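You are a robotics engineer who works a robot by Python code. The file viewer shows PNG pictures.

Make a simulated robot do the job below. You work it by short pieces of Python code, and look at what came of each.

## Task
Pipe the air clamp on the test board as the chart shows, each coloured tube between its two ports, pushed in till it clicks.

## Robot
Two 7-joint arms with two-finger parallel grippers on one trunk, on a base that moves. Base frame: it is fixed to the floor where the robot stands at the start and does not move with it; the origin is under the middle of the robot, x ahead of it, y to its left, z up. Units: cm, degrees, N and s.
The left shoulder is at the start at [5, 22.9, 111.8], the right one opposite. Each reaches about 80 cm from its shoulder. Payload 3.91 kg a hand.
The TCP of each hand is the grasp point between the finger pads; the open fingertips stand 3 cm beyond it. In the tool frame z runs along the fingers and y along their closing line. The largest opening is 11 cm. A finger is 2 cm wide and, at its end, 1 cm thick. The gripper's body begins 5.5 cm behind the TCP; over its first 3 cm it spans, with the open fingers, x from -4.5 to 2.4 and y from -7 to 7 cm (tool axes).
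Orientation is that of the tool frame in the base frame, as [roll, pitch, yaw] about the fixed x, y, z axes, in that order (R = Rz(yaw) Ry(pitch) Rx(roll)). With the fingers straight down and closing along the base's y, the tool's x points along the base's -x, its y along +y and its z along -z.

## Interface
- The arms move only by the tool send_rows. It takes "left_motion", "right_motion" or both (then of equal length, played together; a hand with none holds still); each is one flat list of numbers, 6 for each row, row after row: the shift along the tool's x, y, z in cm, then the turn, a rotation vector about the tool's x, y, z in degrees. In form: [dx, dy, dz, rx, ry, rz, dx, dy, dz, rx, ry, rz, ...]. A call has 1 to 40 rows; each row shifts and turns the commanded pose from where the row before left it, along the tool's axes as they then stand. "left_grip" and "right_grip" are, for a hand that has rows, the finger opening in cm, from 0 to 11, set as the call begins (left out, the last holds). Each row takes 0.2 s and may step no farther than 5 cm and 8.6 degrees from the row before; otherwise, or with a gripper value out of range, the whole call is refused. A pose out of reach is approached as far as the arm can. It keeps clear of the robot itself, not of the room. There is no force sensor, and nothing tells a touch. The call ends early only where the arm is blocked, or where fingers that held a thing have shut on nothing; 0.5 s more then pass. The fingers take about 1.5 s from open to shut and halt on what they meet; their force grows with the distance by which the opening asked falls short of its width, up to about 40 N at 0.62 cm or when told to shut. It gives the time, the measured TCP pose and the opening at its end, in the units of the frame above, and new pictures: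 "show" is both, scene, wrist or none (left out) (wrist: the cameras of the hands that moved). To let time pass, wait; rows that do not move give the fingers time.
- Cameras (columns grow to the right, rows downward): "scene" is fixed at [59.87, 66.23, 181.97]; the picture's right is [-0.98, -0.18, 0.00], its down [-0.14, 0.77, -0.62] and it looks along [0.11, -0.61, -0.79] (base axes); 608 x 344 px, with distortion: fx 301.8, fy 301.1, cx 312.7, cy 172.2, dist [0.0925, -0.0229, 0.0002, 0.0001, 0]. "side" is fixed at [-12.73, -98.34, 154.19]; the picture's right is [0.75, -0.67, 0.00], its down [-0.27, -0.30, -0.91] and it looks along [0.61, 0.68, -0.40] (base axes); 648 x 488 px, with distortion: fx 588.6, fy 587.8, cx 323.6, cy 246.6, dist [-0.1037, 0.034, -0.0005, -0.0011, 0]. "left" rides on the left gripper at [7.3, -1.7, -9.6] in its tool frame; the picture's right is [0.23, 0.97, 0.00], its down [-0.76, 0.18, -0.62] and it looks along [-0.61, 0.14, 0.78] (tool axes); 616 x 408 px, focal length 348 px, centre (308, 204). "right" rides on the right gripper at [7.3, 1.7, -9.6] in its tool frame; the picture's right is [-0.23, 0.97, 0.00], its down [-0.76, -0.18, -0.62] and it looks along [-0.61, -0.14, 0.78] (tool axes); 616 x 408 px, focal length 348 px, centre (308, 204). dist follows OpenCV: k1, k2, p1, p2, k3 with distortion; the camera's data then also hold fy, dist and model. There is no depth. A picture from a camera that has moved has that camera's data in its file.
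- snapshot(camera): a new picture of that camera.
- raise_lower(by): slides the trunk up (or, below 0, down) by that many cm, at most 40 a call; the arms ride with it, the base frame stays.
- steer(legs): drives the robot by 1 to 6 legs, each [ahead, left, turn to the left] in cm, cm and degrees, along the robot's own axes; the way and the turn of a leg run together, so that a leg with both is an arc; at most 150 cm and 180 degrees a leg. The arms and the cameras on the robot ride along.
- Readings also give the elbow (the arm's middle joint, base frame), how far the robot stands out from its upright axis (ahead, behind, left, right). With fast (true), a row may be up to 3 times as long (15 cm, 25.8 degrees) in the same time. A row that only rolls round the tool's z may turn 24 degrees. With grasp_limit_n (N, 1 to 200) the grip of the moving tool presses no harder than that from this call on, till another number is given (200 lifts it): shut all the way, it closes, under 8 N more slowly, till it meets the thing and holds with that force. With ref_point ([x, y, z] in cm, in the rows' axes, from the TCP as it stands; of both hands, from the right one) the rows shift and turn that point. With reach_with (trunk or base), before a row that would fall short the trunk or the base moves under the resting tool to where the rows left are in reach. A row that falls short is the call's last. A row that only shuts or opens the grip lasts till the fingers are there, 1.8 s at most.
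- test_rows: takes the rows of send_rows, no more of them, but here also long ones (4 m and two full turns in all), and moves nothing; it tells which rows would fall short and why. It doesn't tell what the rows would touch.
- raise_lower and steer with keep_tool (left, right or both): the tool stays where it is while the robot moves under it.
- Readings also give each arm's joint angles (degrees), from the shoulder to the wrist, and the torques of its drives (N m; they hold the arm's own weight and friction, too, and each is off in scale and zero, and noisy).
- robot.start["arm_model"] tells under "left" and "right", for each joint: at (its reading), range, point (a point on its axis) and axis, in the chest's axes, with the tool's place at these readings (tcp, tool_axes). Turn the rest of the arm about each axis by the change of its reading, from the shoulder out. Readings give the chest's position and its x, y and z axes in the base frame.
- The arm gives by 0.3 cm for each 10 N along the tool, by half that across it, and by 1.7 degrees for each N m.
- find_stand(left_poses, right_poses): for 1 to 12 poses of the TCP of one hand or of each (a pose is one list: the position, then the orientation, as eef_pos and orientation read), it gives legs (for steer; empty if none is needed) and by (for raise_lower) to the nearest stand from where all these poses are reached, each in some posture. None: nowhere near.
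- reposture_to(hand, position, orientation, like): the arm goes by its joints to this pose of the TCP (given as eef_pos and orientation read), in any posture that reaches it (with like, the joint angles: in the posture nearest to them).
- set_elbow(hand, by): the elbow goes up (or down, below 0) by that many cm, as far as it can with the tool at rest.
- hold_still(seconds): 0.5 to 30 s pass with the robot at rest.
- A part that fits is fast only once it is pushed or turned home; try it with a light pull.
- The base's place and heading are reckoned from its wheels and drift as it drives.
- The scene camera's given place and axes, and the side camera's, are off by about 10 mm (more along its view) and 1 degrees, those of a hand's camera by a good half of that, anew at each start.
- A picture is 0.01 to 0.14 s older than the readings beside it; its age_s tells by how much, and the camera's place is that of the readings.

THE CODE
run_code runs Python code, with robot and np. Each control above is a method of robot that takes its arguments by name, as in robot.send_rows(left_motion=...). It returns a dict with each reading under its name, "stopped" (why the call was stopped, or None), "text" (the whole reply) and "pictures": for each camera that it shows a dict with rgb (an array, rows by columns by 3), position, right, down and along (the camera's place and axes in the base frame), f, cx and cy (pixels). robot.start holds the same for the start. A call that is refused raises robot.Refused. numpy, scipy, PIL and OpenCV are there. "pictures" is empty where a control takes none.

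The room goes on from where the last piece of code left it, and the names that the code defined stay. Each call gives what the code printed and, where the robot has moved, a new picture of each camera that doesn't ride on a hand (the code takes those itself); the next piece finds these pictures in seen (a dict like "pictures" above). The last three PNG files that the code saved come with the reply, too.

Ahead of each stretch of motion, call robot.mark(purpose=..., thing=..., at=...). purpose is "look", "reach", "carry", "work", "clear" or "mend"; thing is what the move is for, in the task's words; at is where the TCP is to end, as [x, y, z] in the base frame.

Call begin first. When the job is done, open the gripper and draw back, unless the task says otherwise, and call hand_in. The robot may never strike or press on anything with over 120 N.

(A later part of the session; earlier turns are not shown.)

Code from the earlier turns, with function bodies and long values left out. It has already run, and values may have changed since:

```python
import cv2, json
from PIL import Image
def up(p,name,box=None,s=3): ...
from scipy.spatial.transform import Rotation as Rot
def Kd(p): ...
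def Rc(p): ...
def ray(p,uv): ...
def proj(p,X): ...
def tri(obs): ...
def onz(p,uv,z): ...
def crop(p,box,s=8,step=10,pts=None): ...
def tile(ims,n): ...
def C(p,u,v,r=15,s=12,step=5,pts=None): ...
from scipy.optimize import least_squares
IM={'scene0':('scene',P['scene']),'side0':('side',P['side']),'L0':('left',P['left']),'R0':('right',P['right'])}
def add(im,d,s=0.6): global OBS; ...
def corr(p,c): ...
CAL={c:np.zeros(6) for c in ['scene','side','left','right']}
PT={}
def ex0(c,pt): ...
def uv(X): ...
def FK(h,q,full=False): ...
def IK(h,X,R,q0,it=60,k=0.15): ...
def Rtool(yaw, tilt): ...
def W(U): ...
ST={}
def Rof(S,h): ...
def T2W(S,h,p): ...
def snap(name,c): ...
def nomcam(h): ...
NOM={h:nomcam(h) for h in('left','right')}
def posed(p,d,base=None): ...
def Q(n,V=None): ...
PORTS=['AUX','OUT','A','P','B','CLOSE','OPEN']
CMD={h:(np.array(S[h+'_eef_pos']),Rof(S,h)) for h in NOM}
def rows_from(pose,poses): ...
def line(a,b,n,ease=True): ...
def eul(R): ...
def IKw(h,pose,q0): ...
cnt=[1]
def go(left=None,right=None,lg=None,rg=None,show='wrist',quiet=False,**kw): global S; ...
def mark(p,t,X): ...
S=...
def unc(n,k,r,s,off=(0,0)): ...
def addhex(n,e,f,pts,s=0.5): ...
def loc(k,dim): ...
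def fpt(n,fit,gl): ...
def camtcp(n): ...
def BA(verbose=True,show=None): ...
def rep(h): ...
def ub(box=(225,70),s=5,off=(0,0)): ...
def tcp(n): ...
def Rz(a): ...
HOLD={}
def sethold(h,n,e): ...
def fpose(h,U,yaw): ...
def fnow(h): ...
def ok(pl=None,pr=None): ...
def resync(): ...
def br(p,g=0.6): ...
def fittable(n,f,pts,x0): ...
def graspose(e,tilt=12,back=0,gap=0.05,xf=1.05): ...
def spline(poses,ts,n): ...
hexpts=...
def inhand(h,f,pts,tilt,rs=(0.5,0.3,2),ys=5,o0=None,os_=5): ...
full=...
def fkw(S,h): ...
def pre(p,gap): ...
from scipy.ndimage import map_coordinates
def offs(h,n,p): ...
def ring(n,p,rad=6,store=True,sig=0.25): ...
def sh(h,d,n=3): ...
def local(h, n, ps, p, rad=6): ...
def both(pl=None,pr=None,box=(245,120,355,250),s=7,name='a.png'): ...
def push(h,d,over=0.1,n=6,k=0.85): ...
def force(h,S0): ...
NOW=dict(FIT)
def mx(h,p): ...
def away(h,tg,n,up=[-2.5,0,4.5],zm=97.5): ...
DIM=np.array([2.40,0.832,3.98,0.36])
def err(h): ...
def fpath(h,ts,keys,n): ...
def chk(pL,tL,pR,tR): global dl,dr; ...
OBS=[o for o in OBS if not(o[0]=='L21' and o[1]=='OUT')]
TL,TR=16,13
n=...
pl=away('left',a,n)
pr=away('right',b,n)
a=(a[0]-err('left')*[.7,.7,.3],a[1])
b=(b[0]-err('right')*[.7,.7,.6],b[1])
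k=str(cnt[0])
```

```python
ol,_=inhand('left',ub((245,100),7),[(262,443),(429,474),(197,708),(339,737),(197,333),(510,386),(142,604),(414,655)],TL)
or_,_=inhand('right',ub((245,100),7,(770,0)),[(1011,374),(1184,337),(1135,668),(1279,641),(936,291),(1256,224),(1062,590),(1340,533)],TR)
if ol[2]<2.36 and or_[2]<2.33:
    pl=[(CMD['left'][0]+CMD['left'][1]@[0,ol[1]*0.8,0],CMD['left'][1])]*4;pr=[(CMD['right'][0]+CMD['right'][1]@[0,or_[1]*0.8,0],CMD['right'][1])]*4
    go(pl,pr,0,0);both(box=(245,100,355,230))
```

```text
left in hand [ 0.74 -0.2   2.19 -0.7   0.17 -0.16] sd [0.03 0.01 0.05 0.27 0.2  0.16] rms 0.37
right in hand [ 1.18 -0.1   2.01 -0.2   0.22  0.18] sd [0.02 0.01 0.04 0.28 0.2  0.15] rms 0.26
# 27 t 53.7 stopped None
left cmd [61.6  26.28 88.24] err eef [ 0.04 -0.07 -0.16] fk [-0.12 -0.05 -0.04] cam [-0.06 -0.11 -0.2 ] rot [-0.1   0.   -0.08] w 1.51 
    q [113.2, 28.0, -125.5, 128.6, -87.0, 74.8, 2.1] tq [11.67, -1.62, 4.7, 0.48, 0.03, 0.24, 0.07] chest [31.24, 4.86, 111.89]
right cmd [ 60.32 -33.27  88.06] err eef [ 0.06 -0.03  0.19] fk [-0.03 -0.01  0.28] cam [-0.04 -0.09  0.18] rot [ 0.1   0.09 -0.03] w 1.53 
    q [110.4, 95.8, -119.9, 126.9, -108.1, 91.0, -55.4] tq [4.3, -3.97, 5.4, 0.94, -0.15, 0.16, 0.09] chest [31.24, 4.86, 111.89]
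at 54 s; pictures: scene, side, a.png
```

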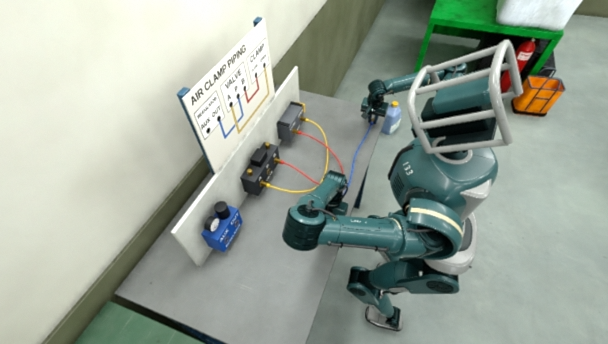

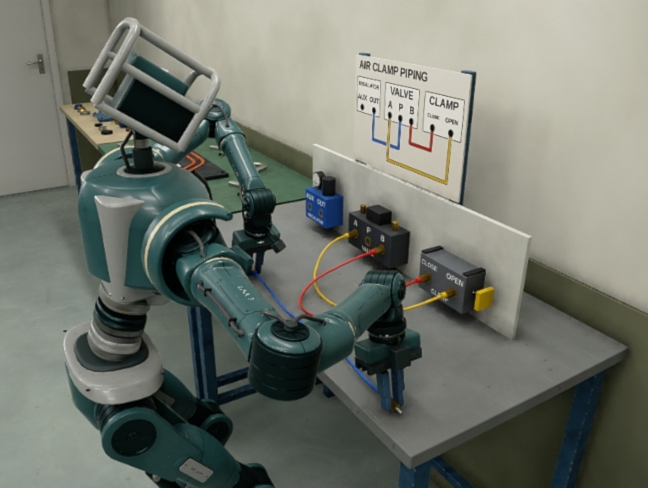

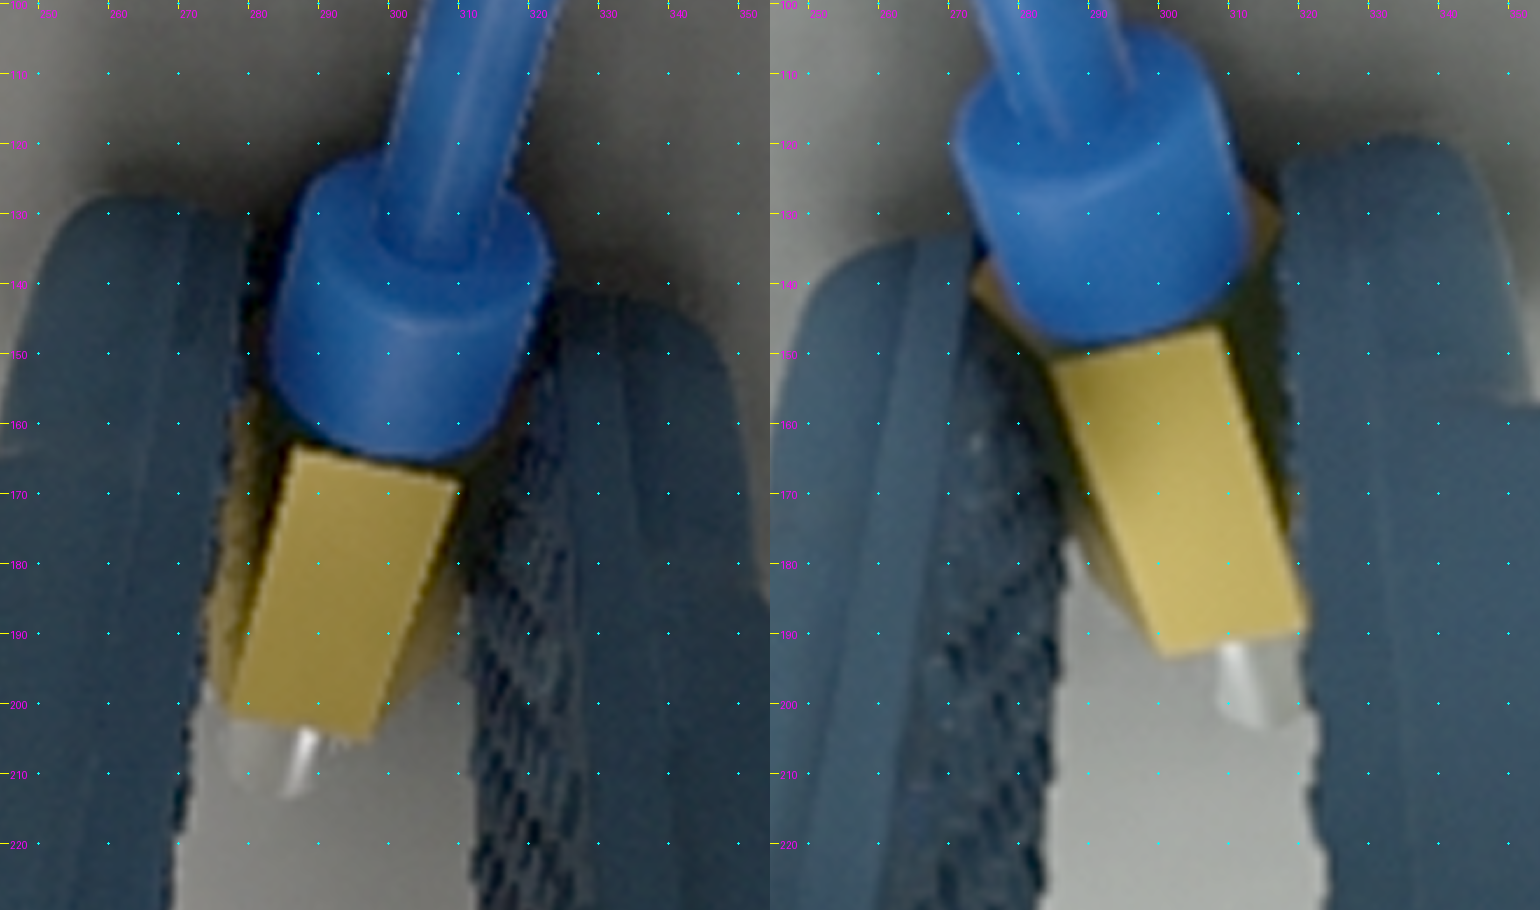

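```python
from scipy.ndimage import gaussian_filter1d
EG=[('rtm','rtp'),('ftm','ftp'),('rtm','ftm'),('rtp','ftp'),('rsm','fsm'),('rsp','fsp'),('fsm','ftm'),('fsp','ftp')]
def edgefit(n,tilt,o,ne=8,rs=(0.5,0.25,1.5)):
    h=IM[n][0];q=corr(NOM[h],CAL[h]);im=IM[n][1]['rgb'].astype(float);R0=Rtool(0,tilt).T;x=np.r_[o,0,0,0]
    def ends(x):
        R=R0@Rot.from_rotvec(x[3:],degrees=True).as_matrix();return [proj(q,np.array([loc(a,DIM),loc(b,DIM)])@R.T+x[:3]) for a,b in EG[:ne]]
    for rad in(2.5,1.5,1.2):
        M=[]
        for i,(a,b) in enumerate(ends(x)):
            d=(b-a)/np.linalg.norm(b-a);nn=np.array([-d[1],d[0]]);s=np.arange(-5,5.01,0.1)
            for t in np.linspace(0.2,0.8,6):
                pr_=np.mean([[map_coordinates(im[...,c],(a+(b-a)*t+d*w+s[:,None]*nn).T[::-1],order=1) for c in range(3)] for w in(-1,0,1)],0)
                g=np.linalg.norm(gaussian_filter1d(pr_,5,axis=1,order=1),axis=0);g[abs(s)>rad]=0;j=g.argmax()
                if abs(s[j])<rad-0.11:M.append((i,a+(b-a)*t+s[j]*nn))
        def r(x):
            E=ends(x);o_=[]
            for i,p in M:
                a,b=E[i];d=(b-a)/np.linalg.norm(b-a);o_.append((d[0]*(p-a)[1]-d[1]*(p-a)[0])/0.25)
            return np.r_[o_,x[3:]/rs]
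        sol=least_squares(r,x,loss='soft_l1');x=sol.x
    t=np.radians(tilt);ph=(camtcp(n)[0][2]+fkw(ST[n],h)[0][2]+ST[n][h+'_eef_pos'][2])/3
    print(n,x.round(2),len(M),'rms',(0.25*np.sqrt((sol.fun**2).mean())).round(2),'axis z',round(ph-np.sin(t)*x[0]-np.cos(t)*x[2],2));return x
for n,t,o in [('L4',22,[.93,.09,2.43]),('L7',12,[1.01,.04,2.27]),('L18',12,[.84,.09,2.28]),('L26',16,ol),('R4',22,[.94,-.05,2.38]),('R18',12,[1.26,0,2.11]),('R26',13,or_)]:edgefit(n,t,o)
for n,t,o in [('L8',12,[1.02,0,2.25]),('L19',12,[.84,0,2.28]),('L27',16,[.74,0,2.19]),('R5',22,[.95,0,2.37]),('R19',12,[1.24,0.03,2.15]),('R27',13,[1.18,0.05,2.05])]:edgefit(n,t,o,4)
```

```text
L4 [ 1.09  0.07  2.16  0.09  0.44 -0.14] 48 rms 0.13 axis z 85.92
L7 [ 1.13  0.02  2.04 -0.1   0.9   0.29] 47 rms 0.17 axis z 85.98
L18 [ 0.98  0.07  2.07  0.1   0.45 -0.28] 47 rms 0.17 axis z 85.96
L26 [ 0.78 -0.19  2.15 -0.1   0.48 -0.68] 47 rms 0.19 axis z 85.91
R4 [ 1.12 -0.01  2.06 -0.05  1.01 -0.16] 45 rms 0.23 axis z 85.97
R18 [ 1.33  0.02  1.98 -0.06  1.76  0.14] 46 rms 0.31 axis z 86.01
R26 [ 1.17 -0.1   2.01 -0.02  1.25  0.01] 47 rms 0.28 axis z 85.99
L8 [ 1.26 -0.05  1.86  0.01  1.31 -0.01] 24 rms 0.27 axis z 86.13
L19 [ 1.08 -0.04  1.91  0.19  1.13 -0.37] 24 rms 0.25 axis z 86.1
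L27 [ 0.85 -0.04  2.03  0.17  1.06 -0.02] 24 rms 0.24 axis z 85.92
R5 [ 1.26  0.09  1.84 -0.24  1.6  -0.15] 24 rms 0.33 axis z 86.12
R19 [ 1.53  0.11  1.75 -0.23  0.67 -0.37] 24 rms 0.27 axis z 86.16
R27 [ 1.31  0.1   1.83 -0.32  1.96 -0.27] 24 rms 0.4 axis z 86.19
at 54 s; pictures: none, as the robot has not moved
```

```python
HOLD['left']=(np.array([0.68,0,2.32]),Rtool(0,TL).T);HOLD['right']=(np.array([1.08,0.03,2.25]),Rtool(0,TR).T)
OBS=[o for o in OBS if o[0] not in ('L13','L14','L15','R12','R13','R14','R15','L21','L22','L23')]
BA(verbose=False);print({p:uv(PT[p]).round(2) for p in PORTS})
el=np.array(pre('OUT',0.8))+[-0.05,0.1,0.17,0];er=np.array(pre('P',0.8))+[-0.05,-0.02,-0.05,0]
pl=fpath('left',[0.17,0.45,0.78,1],[[61.8,25.8,90,83],[66,32,98,55],[79.5,38.5,98,11],el],25)
pr=fpath('right',[0.17,0.45,0.78,1],[[60.7,-31.5,90,-84],[65,-15,98,-55],[79.5,13,98.5,-11],er],25)
print(mx('left',pl),mx('right',pr))
if ok(pl,pr):
    mark('carry','blue tube',pl[-1][0]);go(pl,pr)
    k=str(cnt[0]);full()
    both(proj(Q('L'+k),PT['OUT']),proj(Q('R'+k),PT['P']))
```

```text
{'AUX': array([89.39, 45.63, 92.41]), 'OUT': array([89.4 , 39.18, 92.4 ]), 'A': array([89.46, 21.33, 92.42]), 'P': array([89.47, 15.31, 92.41]), 'B': array([89.49,  9.29, 92.41]), 'CLOSE': array([89.54, -8.55, 92.4 ]), 'OPEN': array([ 89.56, -16.95,  92.41])}
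0.8554913704845959 1.1429970096783397
every row is in reach
Traceback (most recent call last):
  File "code43", line 10, in <module>
    mark('carry','blue tube',pl[-1][0]);go(pl,pr)
                                        ~~^^^^^^^
  File "code12", line 13, in go
    S=robot.send_rows(**a);cnt[0]+=1
Refused: row 14 steps farther than a row can; nothing moved
at 54 s; pictures: scene, side
```

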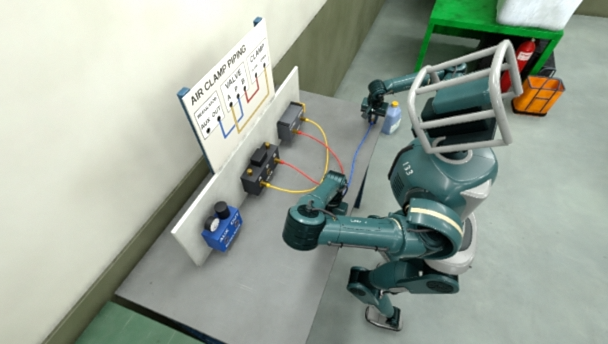

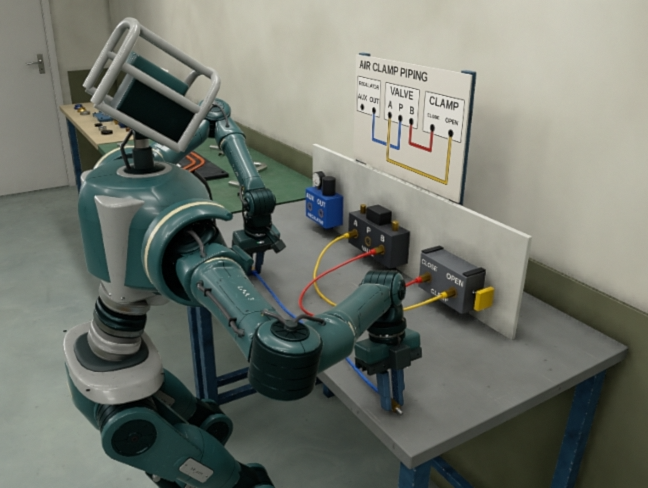

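```python
pl=fpath('left',[0.16,0.42,0.79,1],[[61.8,25.8,90,83],[66,32,98,55],[79.5,38.5,98,11],el],29)
pr=fpath('right',[0.16,0.42,0.79,1],[[60.7,-31.5,90,-84],[65,-15,98,-55],[79.5,13,98.5,-11],er],29)
print(mx('left',pl),mx('right',pr))
if ok(pl,pr):
    mark('carry','blue tube',pl[-1][0]);go(pl,pr)
    k=str(cnt[0]);full()
    both(proj(Q('L'+k),PT['OUT']),proj(Q('R'+k),PT['P']))
```

```text
0.6481901939663239 0.8656882052060659
every row is in reach
# 28 t 59.9 stopped None
left cmd [84.57 39.28 94.99] err eef [ 0.18 -0.16 -0.14] fk [ 0.09 -0.12 -0.14] cam [ 0.22 -0.19 -0.09] rot [-0.1   0.1  -0.04] w 1.51 
    q [110.6, 49.1, -117.1, 92.3, -87.5, 66.2, -138.4] tq [14.82, -3.39, 7.58, -0.47, -0.24, -0.16, 0.09] chest [31.28, 4.86, 111.9]
right cmd [85.17 15.26 94.8 ] err eef [0.18 0.08 0.02] fk [0.07 0.1  0.1 ] cam [ 0.17 -0.03 -0.03] rot [-0.1  -0.   -0.14] w 1.53 
    q [99.8, 0.3, -103.0, 64.8, -87.5, 77.0, -115.1] tq [14.27, 0.69, 5.42, -1.19, -0.22, -0.13, 0.05] chest [31.28, 4.86, 111.9]
at 60 s; pictures: scene, side, c.png, a.png
```

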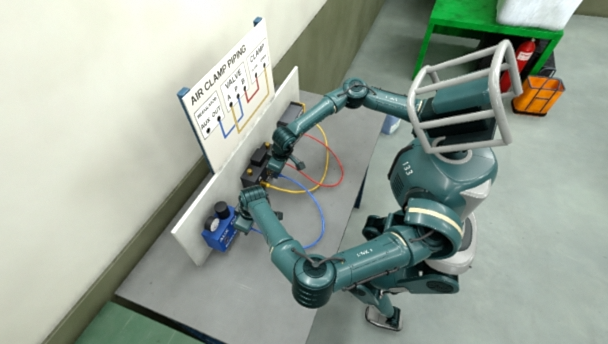

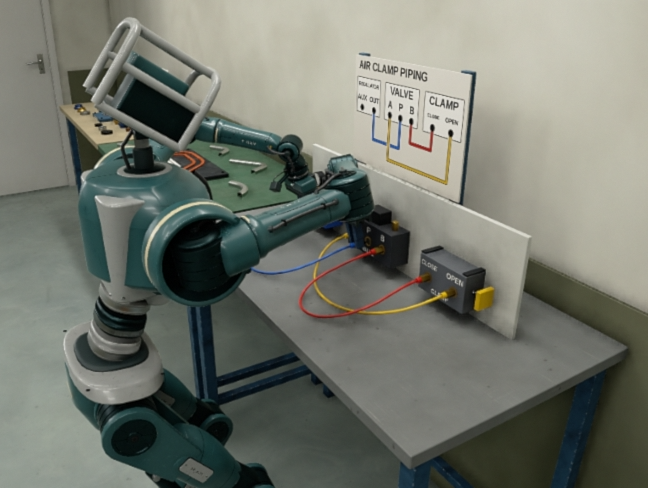

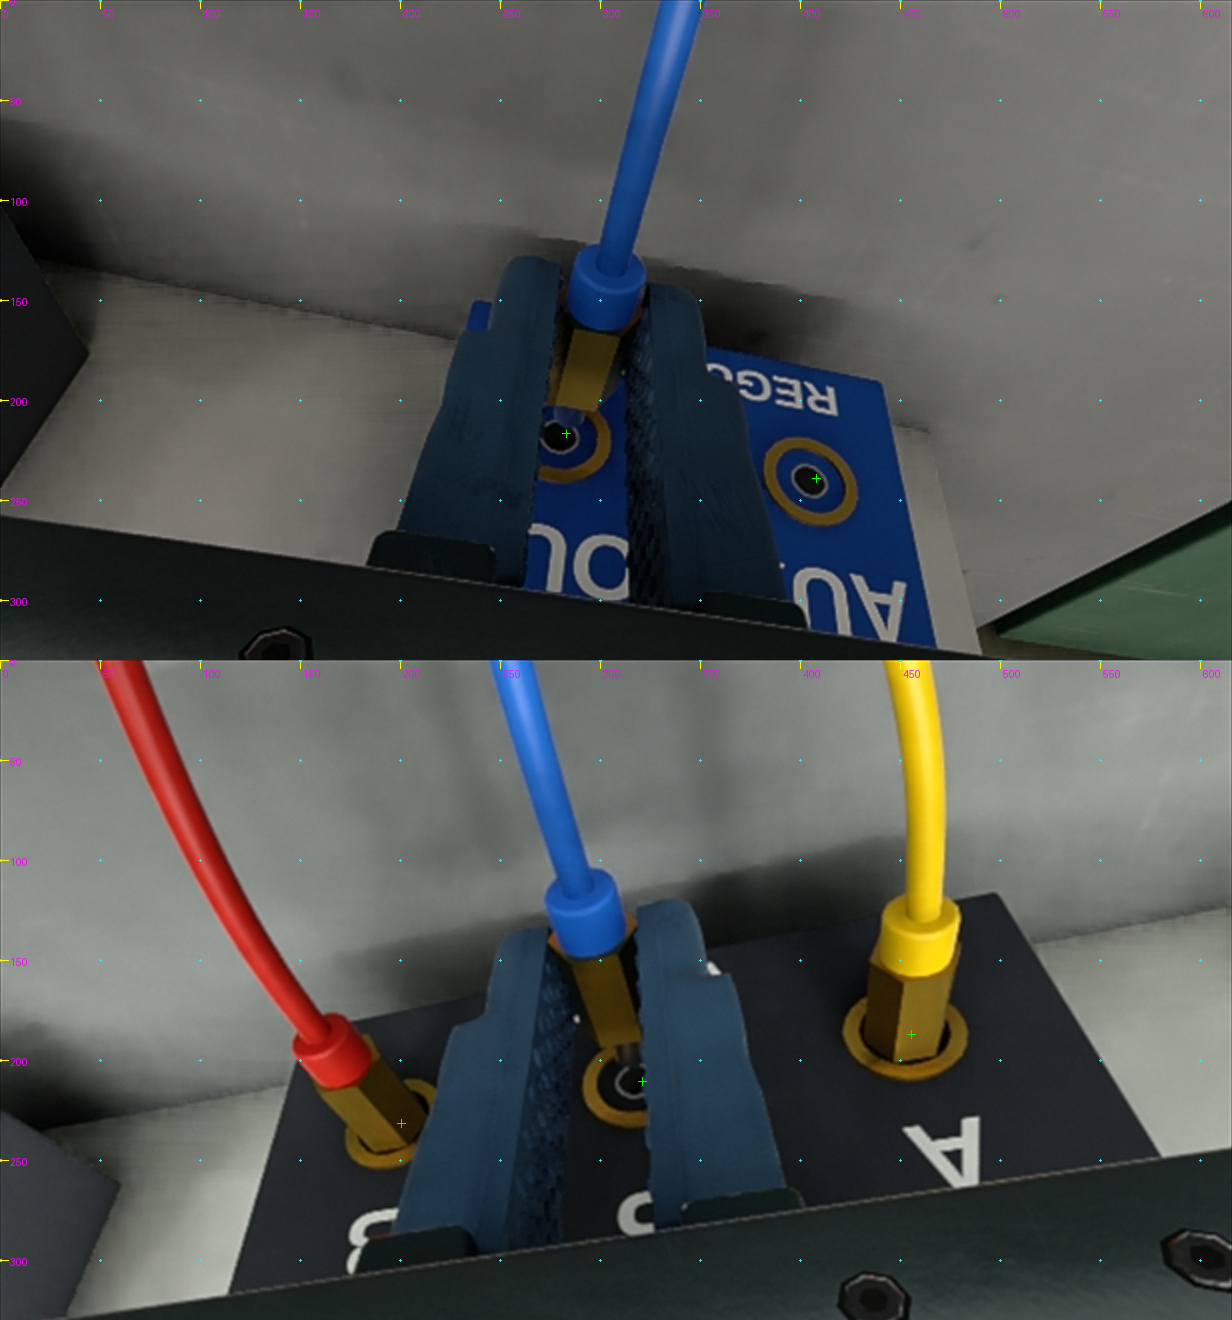

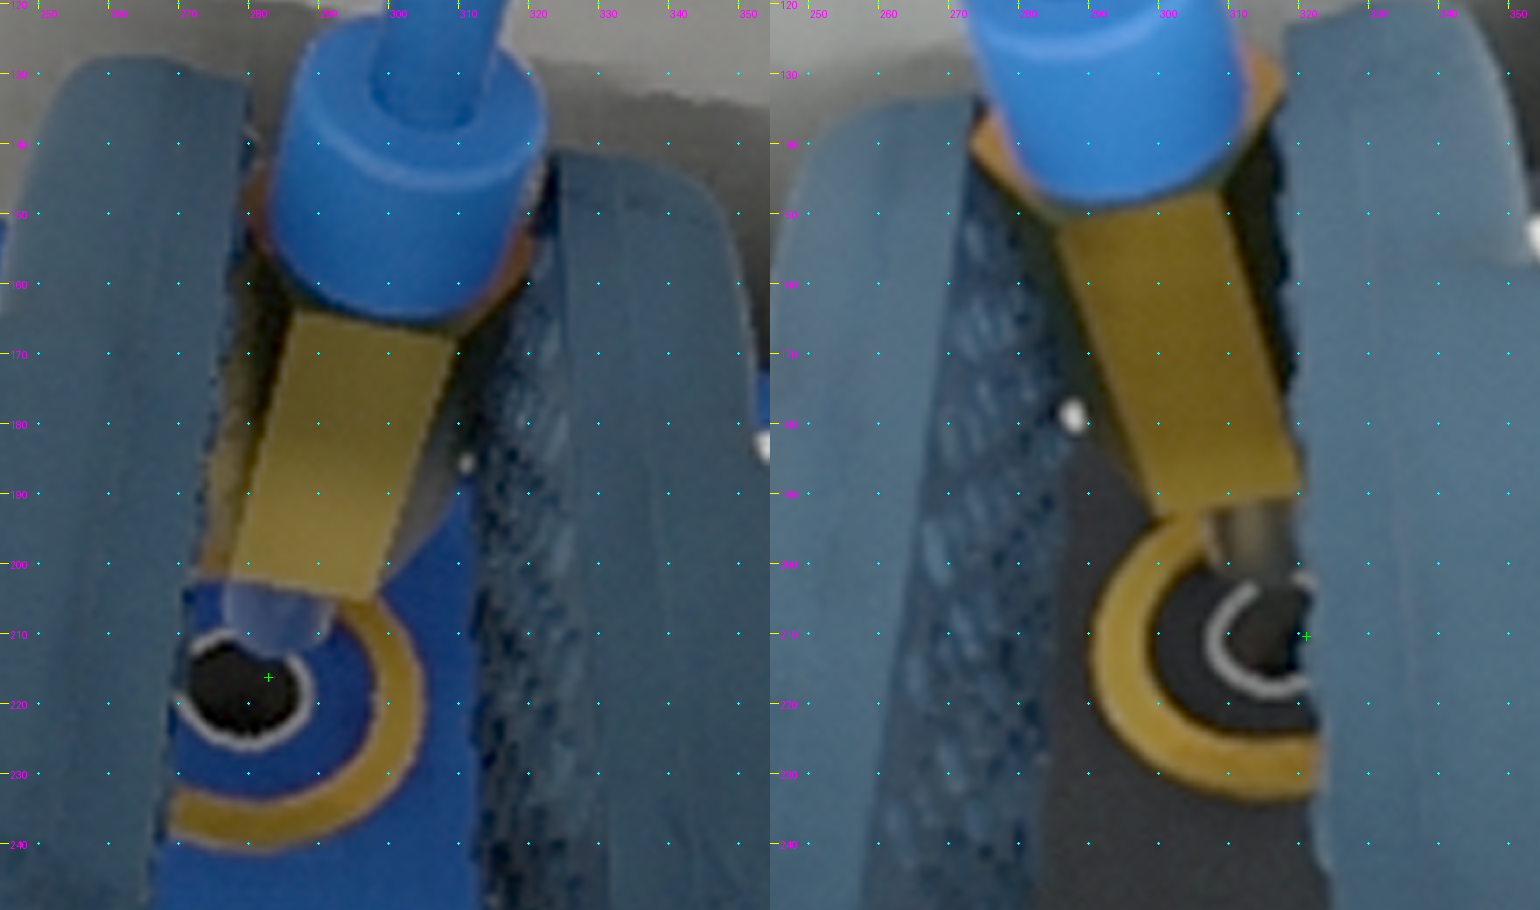

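```python
dl=local('left','L28',['OUT','AUX'],'OUT',6);dr=local('right','R28',['P'],'P',6)
S0=S
if max(abs(dl[1:]).max(),abs(dr[1:]).max())<0.3:
    pl=push('left',dl+[0,0.02,0.03],over=-0.6,n=4,k=1);pr=push('right',dr+[0,0,0.03],over=-0.6,n=4,k=1)
    mark('work','blue tube into OUT and P',pl[-1][0]+W([.5,0,0]));go(pl,pr)
    chk(['AUX'],'OUT',[],'P')
    for h in NOM:print(h,uv(T2W(S,h,[[-4.5,0,-5.5],[-1,0,3]])).round(2))
```

```text
L28 OUT off [-3.76  1.38] score 9.0
L28 AUX off [-3.91  1.11] score 12.3
  po [-0.08  0.16 -0.04  0.05  0.02  0.03] res [ 0.  -0.1  0.   0. ]
left OUT port-tip [ 0.74 -0.08 -0.04] axis deg [ 0.2 -0. ] true-cmd [ 0.11 -0.03 -0.13]
R28 P off [-3.5  -0.63] score 6.0
  po [ 0.07  0.13  0.03  0.02 -0.02  0.03] res [0. 0.]
right P port-tip [ 0.62 -0.1   0.04] axis deg [0.1 0.2] true-cmd [0.22 0.12 0.  ]
# 29 t 61.3 stopped None
left cmd [86.3  39.22 94.98] err eef [-0.2  -0.1  -0.08] fk [-0.21 -0.05 -0.06] cam [-0.05 -0.12  0.06] rot [-0.19  0.2  -0.27] w 1.51 
    q [110.4, 46.5, -117.9, 87.8, -85.2, 65.5, -140.9] tq [15.7, -2.79, 6.84, -1.94, -0.67, -0.41, 0.11] chest [31.19, 4.88, 111.84]
right cmd [86.79 15.17 94.86] err eef [-0.25  0.09  0.14] fk [-0.29  0.18  0.25] cam [-0.16  0.06  0.07] rot [-0.2   0.4   0.14] w 1.53 
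    q [99.2, -1.2, -102.6, 59.8, -86.8, 77.5, -118.9] tq [15.56, 3.19, 4.71, -2.71, -1.09, -0.23, 0.15] chest [31.19, 4.88, 111.84]
left force [ 2.7  1.3 -0.6]
right force [ 3.9 -1.8  0.6]
L29 AUX off [-2.64  1.9 ] score 12.6
  po [-0.08  0.1  -0.06  0.01  0.03  0.03] res [ 0. -0.]
left OUT port-tip [-0.73 -0.   -0.14] axis deg [ 0.1 -0.2] true-cmd [-0.14 -0.03 -0.  ]
right P port-tip [-0.61  0.03 -0.08] axis deg [ 0.4 -0.1] true-cmd [-0.16  0.06  0.07]
left [[ 88.93  39.14 101.42]
 [ 87.88  39.11  92.29]]
right [[ 89.73  15.29 101.35]
 [ 88.17  15.25  92.29]]
at 61 s; pictures: scene, side, a.png
```

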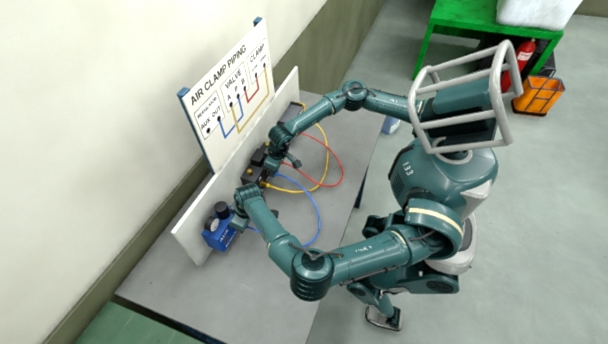

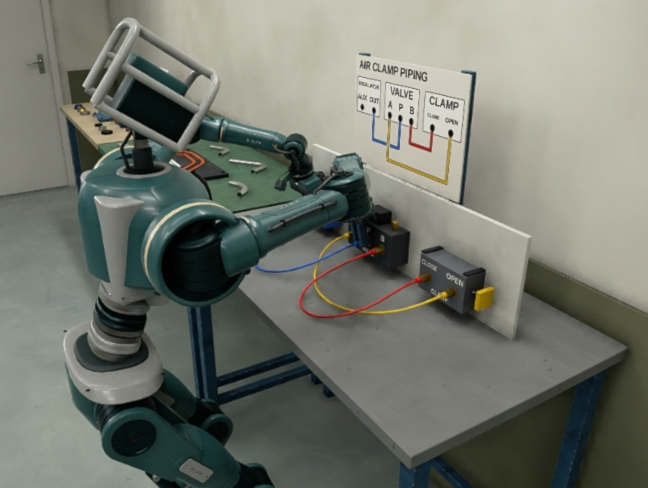

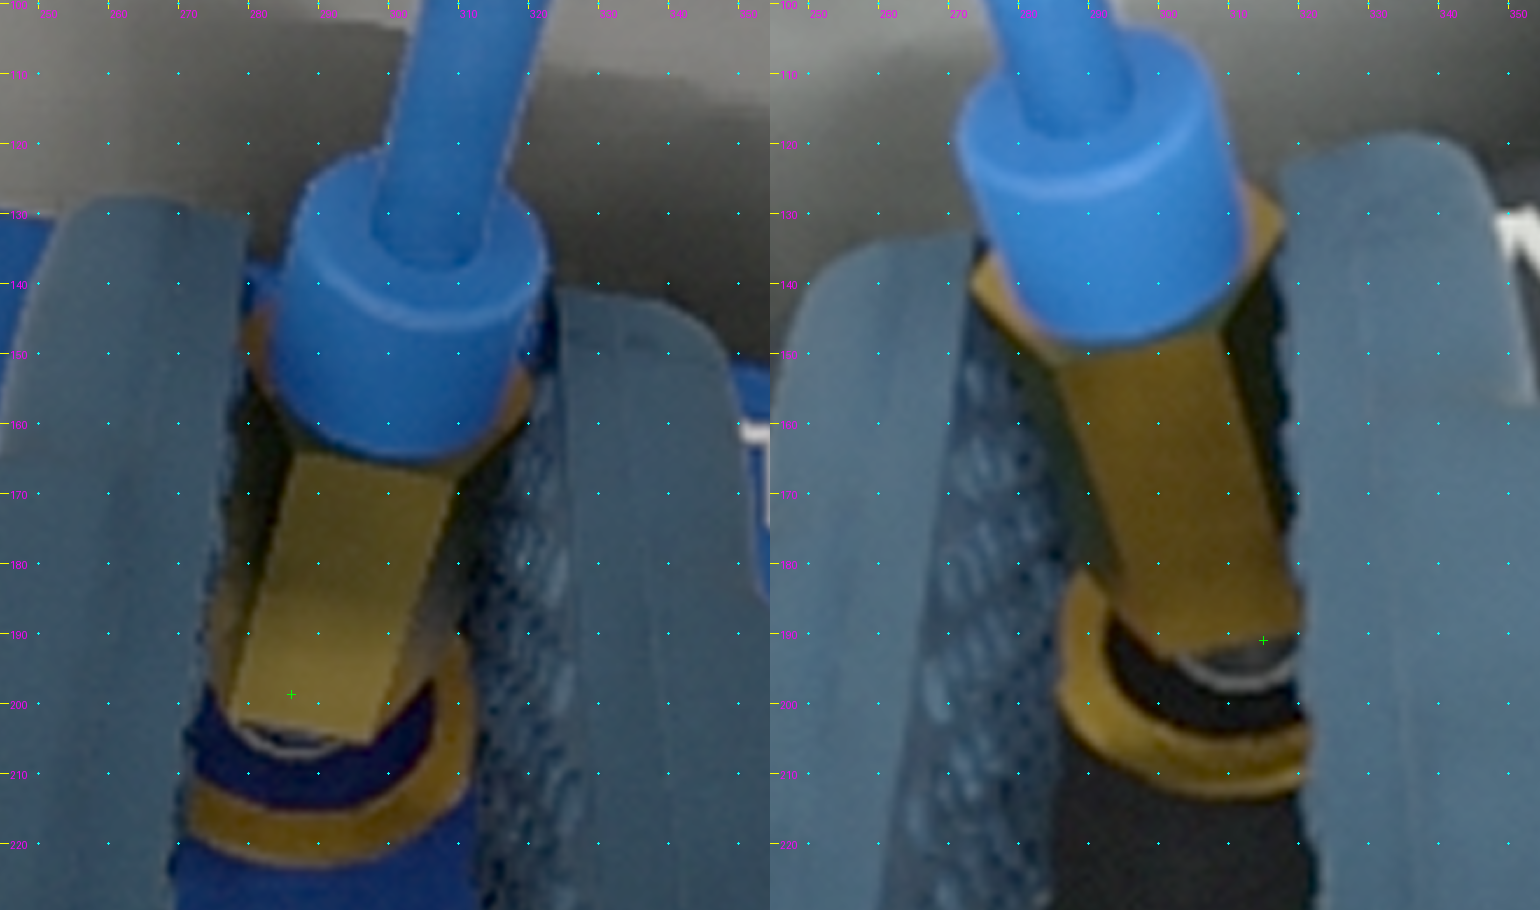

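```python
go(sh('left',[1.68,0,-0.02],5),sh('right',[1.72,-0.02,-0.03],5))
chk(['AUX'],'OUT',[],'P');full()
for h in NOM:print(h,uv(T2W(S,h,[[-4.5,0,-5.5],[-1,0,3]])).round(2))
```

```text
# 30 t 62.6 stopped None
left cmd [87.98 39.22 94.96] err eef [-1.08 -0.   -0.04] fk [-1.02 -0.07 -0.03] cam [-0.96 -0.18  0.06] rot [-0.19  1.2  -0.07] w 1.51 
    q [109.0, 44.4, -117.1, 83.6, -83.4, 66.5, -143.4] tq [18.38, -3.65, 9.25, -6.15, -2.48, -2.93, 0.13] chest [30.97, 4.92, 111.8]
right cmd [88.51 15.15 94.83] err eef [-1.17  0.22  0.26] fk [-1.04  0.23  0.23] cam [-1.04 -0.01  0.13] rot [-0.2   1.2   0.34] w 1.53 
    q [98.1, -3.3, -102.3, 53.9, -85.9, 78.4, -122.8] tq [18.0, 6.58, 3.98, -7.12, -3.33, -2.54, -0.03] chest [30.97, 4.92, 111.8]
left force [18.   1.7 -0.5]
right force [19.5  0.9 -0.9]
L30 AUX off [-4.    0.71] score 12.8
  po [-0.06  0.15 -0.    0.03  0.01  0.04] res [ 0. -0.]
left OUT port-tip [-1.46 -0.01 -0.11] axis deg [ 0.1 -1.2] true-cmd [-1.06 -0.03  0.06]
right P port-tip [-1.41  0.14 -0.05] axis deg [ 0.3 -1.1] true-cmd [-1.04 -0.01  0.13]
left [[ 89.85  39.24 101.39]
 [ 88.64  39.21  92.27]]
right [[ 90.63  15.41 101.39]
 [ 88.94  15.37  92.36]]
at 63 s; pictures: scene, side, a.png, c.png
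```

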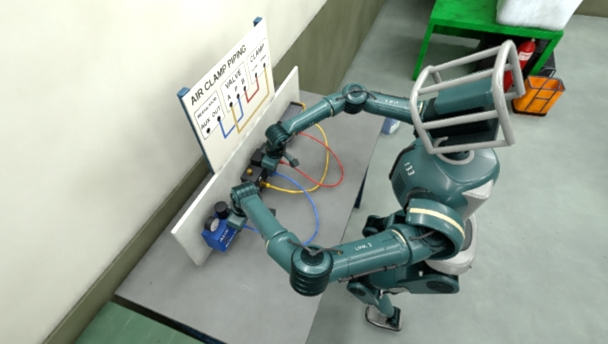

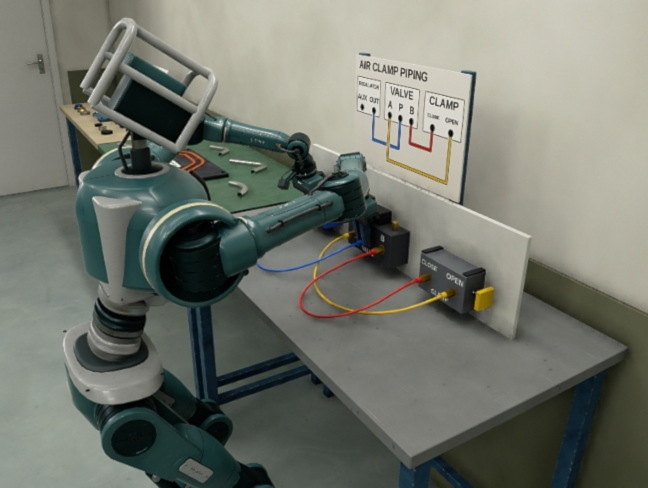

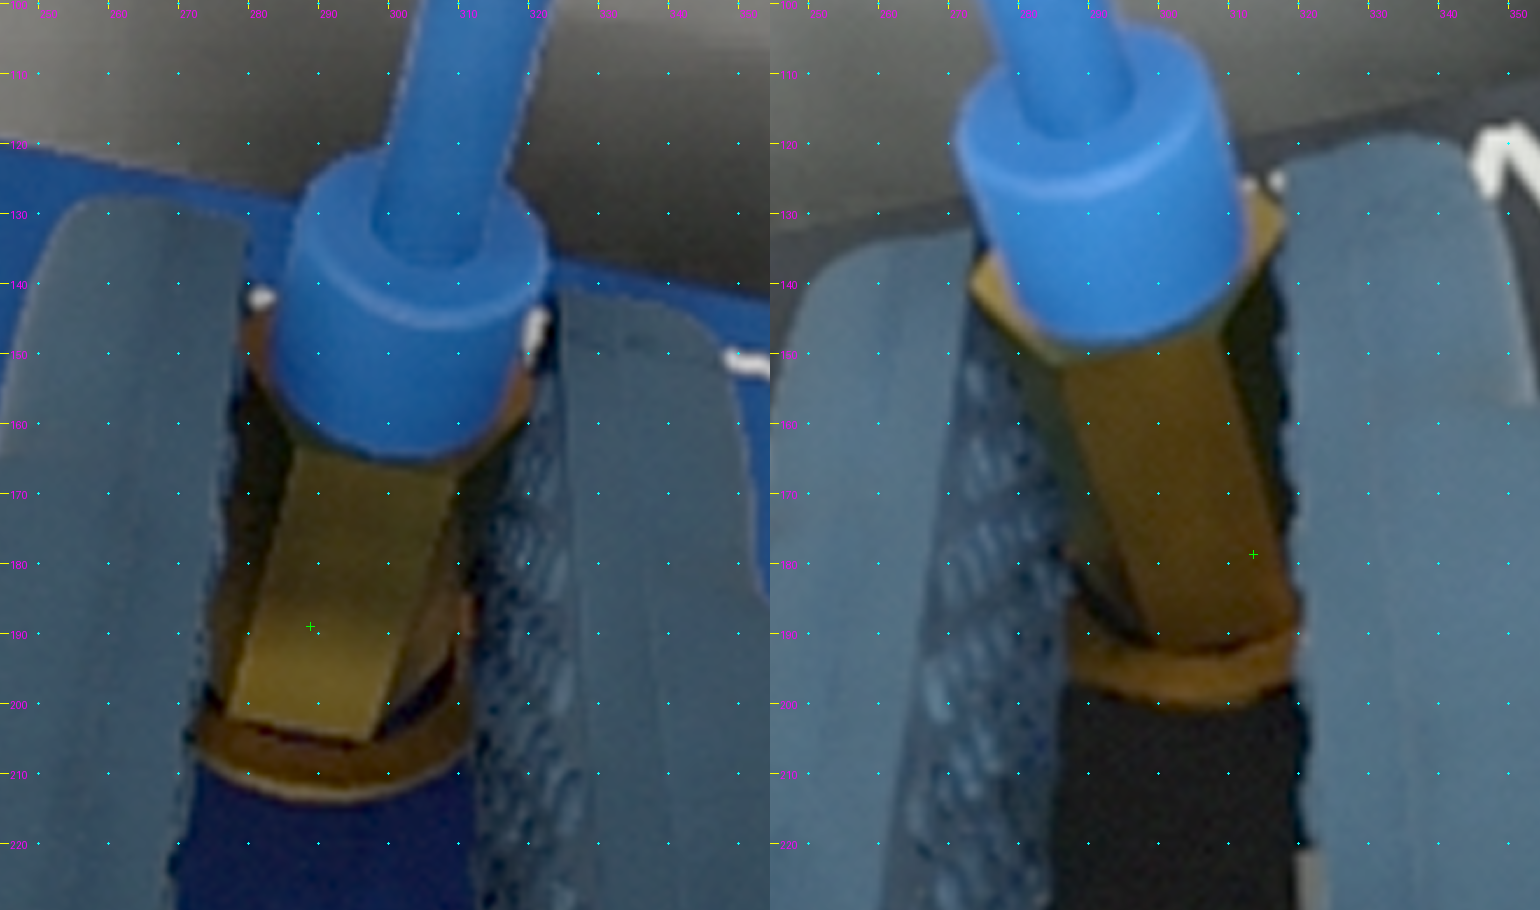

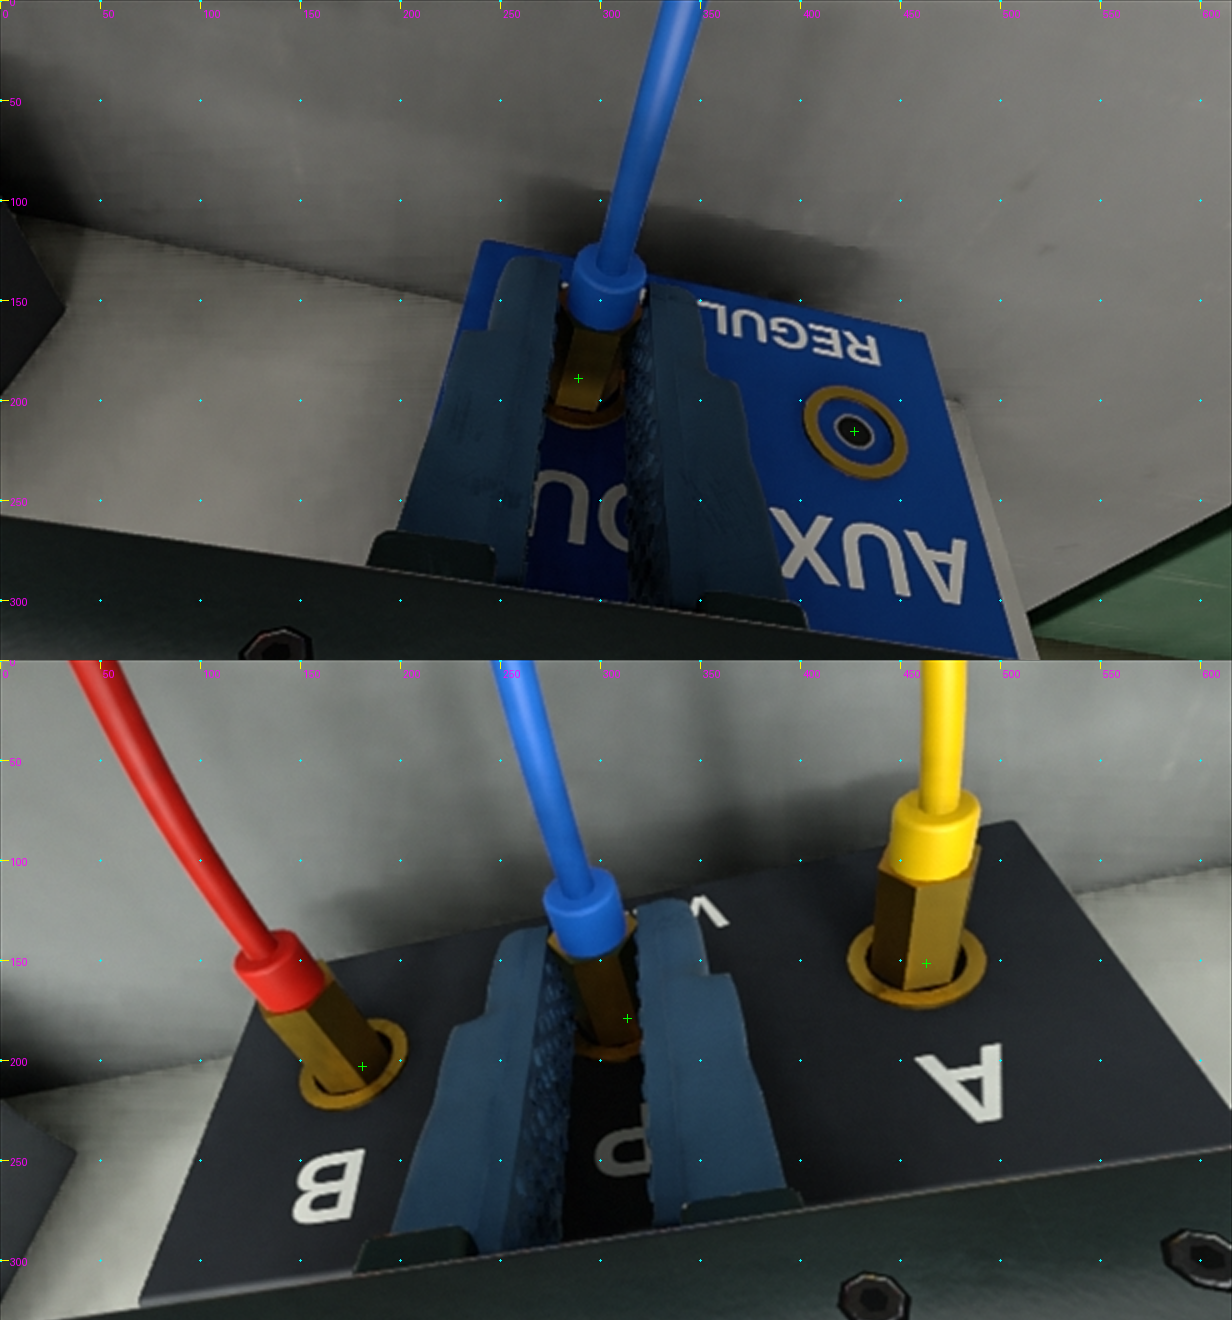

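```python
pl=sh('left',[-1.65,0,0.02],4);pr=sh('right',[-1.67,0.02,0.04],4)
mark('work','blue tube, light pull to check',pl[-1][0]);go(pl,pr)
chk(['AUX'],'OUT',[],'P')
```

```text
# 31 t 63.7 stopped None
left cmd [86.33 39.22 94.98] err eef [ 0.58 -0.14 -0.12] fk [ 0.48 -0.1  -0.04] cam [ 0.47 -0.08 -0.08] rot [-0.19 -0.7  -0.07] w 1.51 
    q [110.1, 46.5, -117.4, 87.7, -86.3, 65.0, -140.5] tq [13.26, -2.75, 5.24, 1.07, 1.04, 1.47, 0.07] chest [31.54, 4.81, 111.9]
right cmd [86.84 15.17 94.87] err eef [0.44 0.02 0.16] fk [0.44 0.1  0.16] cam [0.66 0.08 0.1 ] rot [ 0.2  -0.7   0.13] w 1.53 
    q [99.1, -1.1, -102.6, 59.6, -87.6, 76.7, -119.0] tq [13.21, 1.7, 4.09, 1.17, 0.93, 1.82, 0.22] chest [31.54, 4.81, 111.9]
left force [-10.1   0.2  -0.5]
right force [-9.6 -5.5  0.5]
L31 AUX off [-0.57 -0.56] score 13.2
  po [ 0.01  0.02  0.02  0.01 -0.01  0.  ] res [0. 0.]
left OUT port-tip [-1.43  0.01 -0.15] axis deg [0.2 0.8] true-cmd [ 0.48 -0.05 -0.06]
right P port-tip [-1.51  0.01 -0.17] axis deg [0.3 0.8] true-cmd [0.66 0.08 0.1 ]
at 64 s; pictures: scene, side, a.png
```

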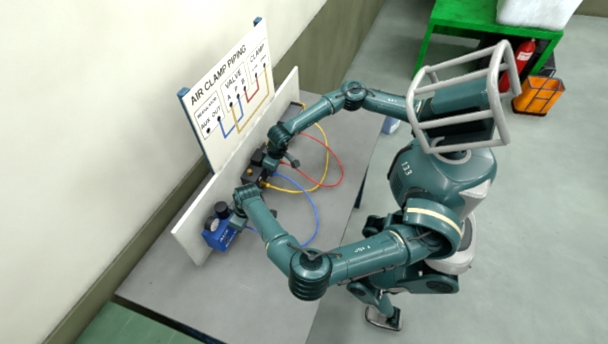

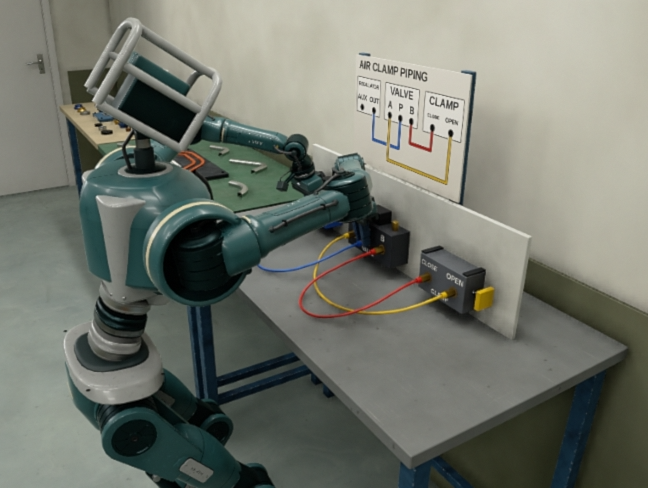

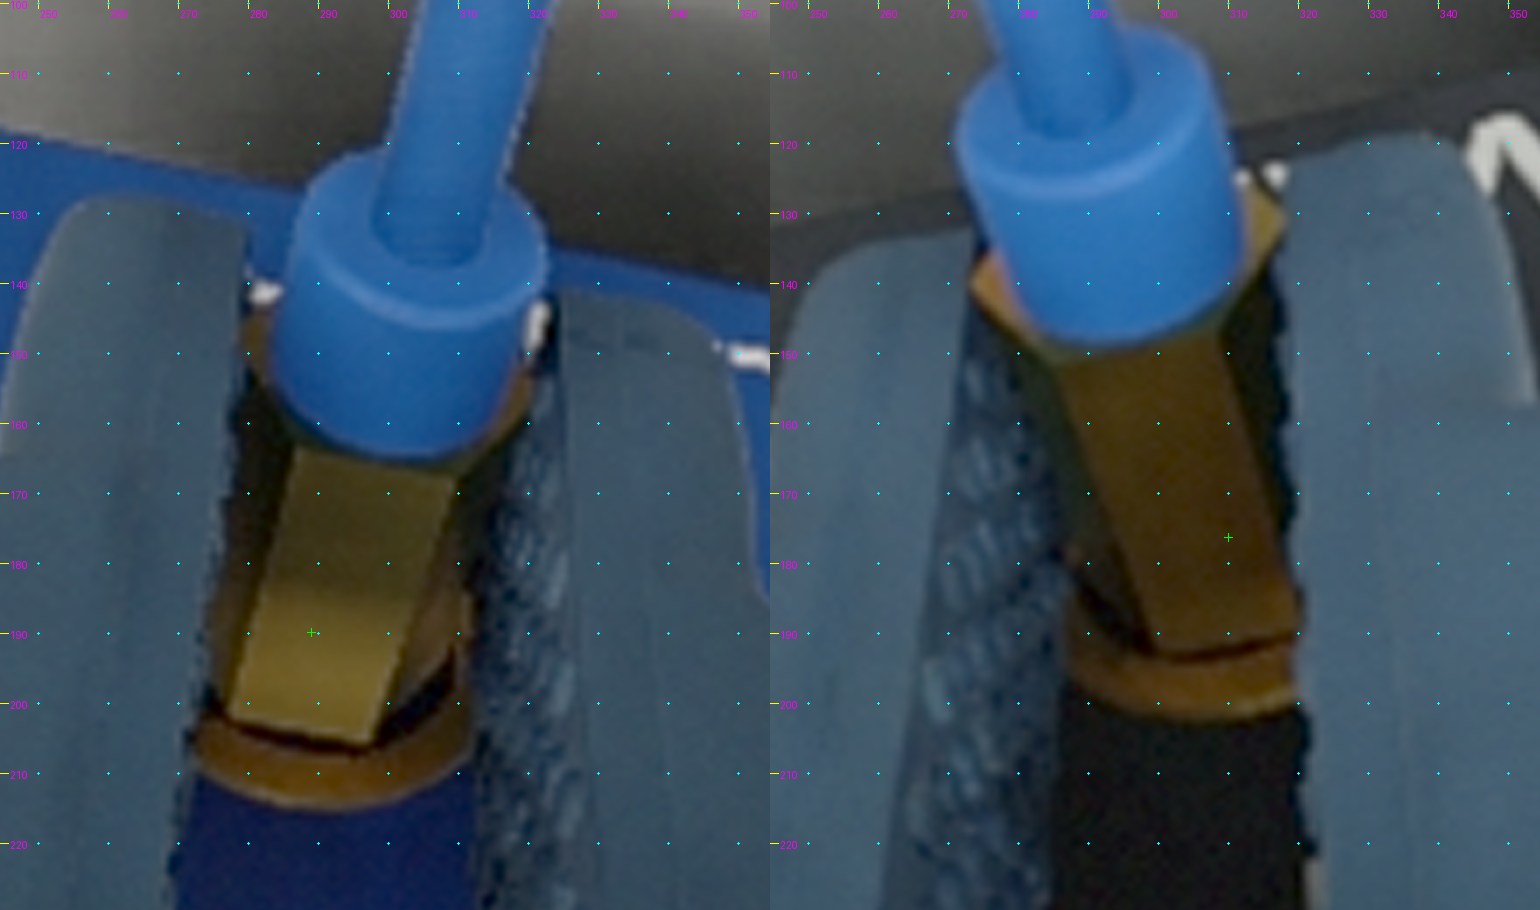

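```python
def back(h,U):
    X,R=CMD[h];return spline([CMD[h],(X+W([-3,0,4.5]),R),(W(U),R)],[0,0.3,1],10)
pl=back('left',[71,39,107]);pr=back('right',[71,1,107])
if ok(pl,pr):
    mark('clear','blue tube',pl[-1][0]);go([CMD['left']],[CMD['right']],4,4,show=None);go(pl,pr,5,5)
    k=str(cnt[0]);tile([Image.fromarray(cv2.resize(IM[n][1]['rgb'][:330][::-1,::-1],None,fx=2,fy=2,interpolation=cv2.INTER_CUBIC)) for n in('L'+k,'R'+k)],1).save('a.png')
    snap('sd','side');up(IM['sd'][1],'b.png',(240,40,540,350),4)
    snap('sc','scene');up(IM['sc'][1],'c.png',(165,20,385,280),5)
```

```text
every row is in reach
# 32 t 64.4 stopped None
left cmd [86.33 39.22 94.98] err eef [-0.08 -0.18 -0.21] fk [-0.1  -0.12 -0.28] cam  rot [ 0.1  -0.1  -0.09] w 4.05 
    q [110.1, 46.4, -117.6, 88.0, -86.1, 65.5, -140.3] tq [15.16, -4.01, 7.54, -1.1, -0.08, -0.03, 0.05] chest [31.26, 4.89, 111.73]
right cmd [86.84 15.17 94.87] err eef [-0.05 -0.1   0.11] fk [-0.01 -0.03  0.06] cam  rot [ 0.   -0.1  -0.01] w 4.03 
    q [99.1, -0.9, -102.6, 59.8, -87.2, 77.2, -118.9] tq [14.74, 0.66, 5.25, -1.43, -0.09, 0.02, 0.03] chest [31.26, 4.89, 111.73]
# 33 t 66.9 stopped None
left cmd [ 71.  39. 107.] err eef [ 0.15 -0.09 -0.11] fk [ 0.16 -0.03 -0.09] cam [ 0.2  -0.07 -0.09] rot [ 0.1  -0.2   0.01] w 5.01 
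    q [131.6, 65.5, -111.7, 119.4, -80.3, 86.4, -128.7] tq [10.11, -6.6, 6.57, -1.57, -0.13, -0.01, 0.06] chest [31.34, 4.86, 111.91]
right cmd [ 71.   1. 107.] err eef [-0.15 -0.24  0.21] fk [-0.25 -0.25  0.23] cam [-0.16 -0.4   0.24] rot [ 0.1  -0.2   0.01] w 5.06 
    q [117.6, 35.2, -94.4, 113.9, -77.6, 88.8, -101.5] tq [9.98, -0.65, 5.5, -2.1, -0.05, 0.09, 0.04] chest [31.34, 4.86, 111.91]
at 67 s; pictures: scene, side, a.png, b.png, c.png
```

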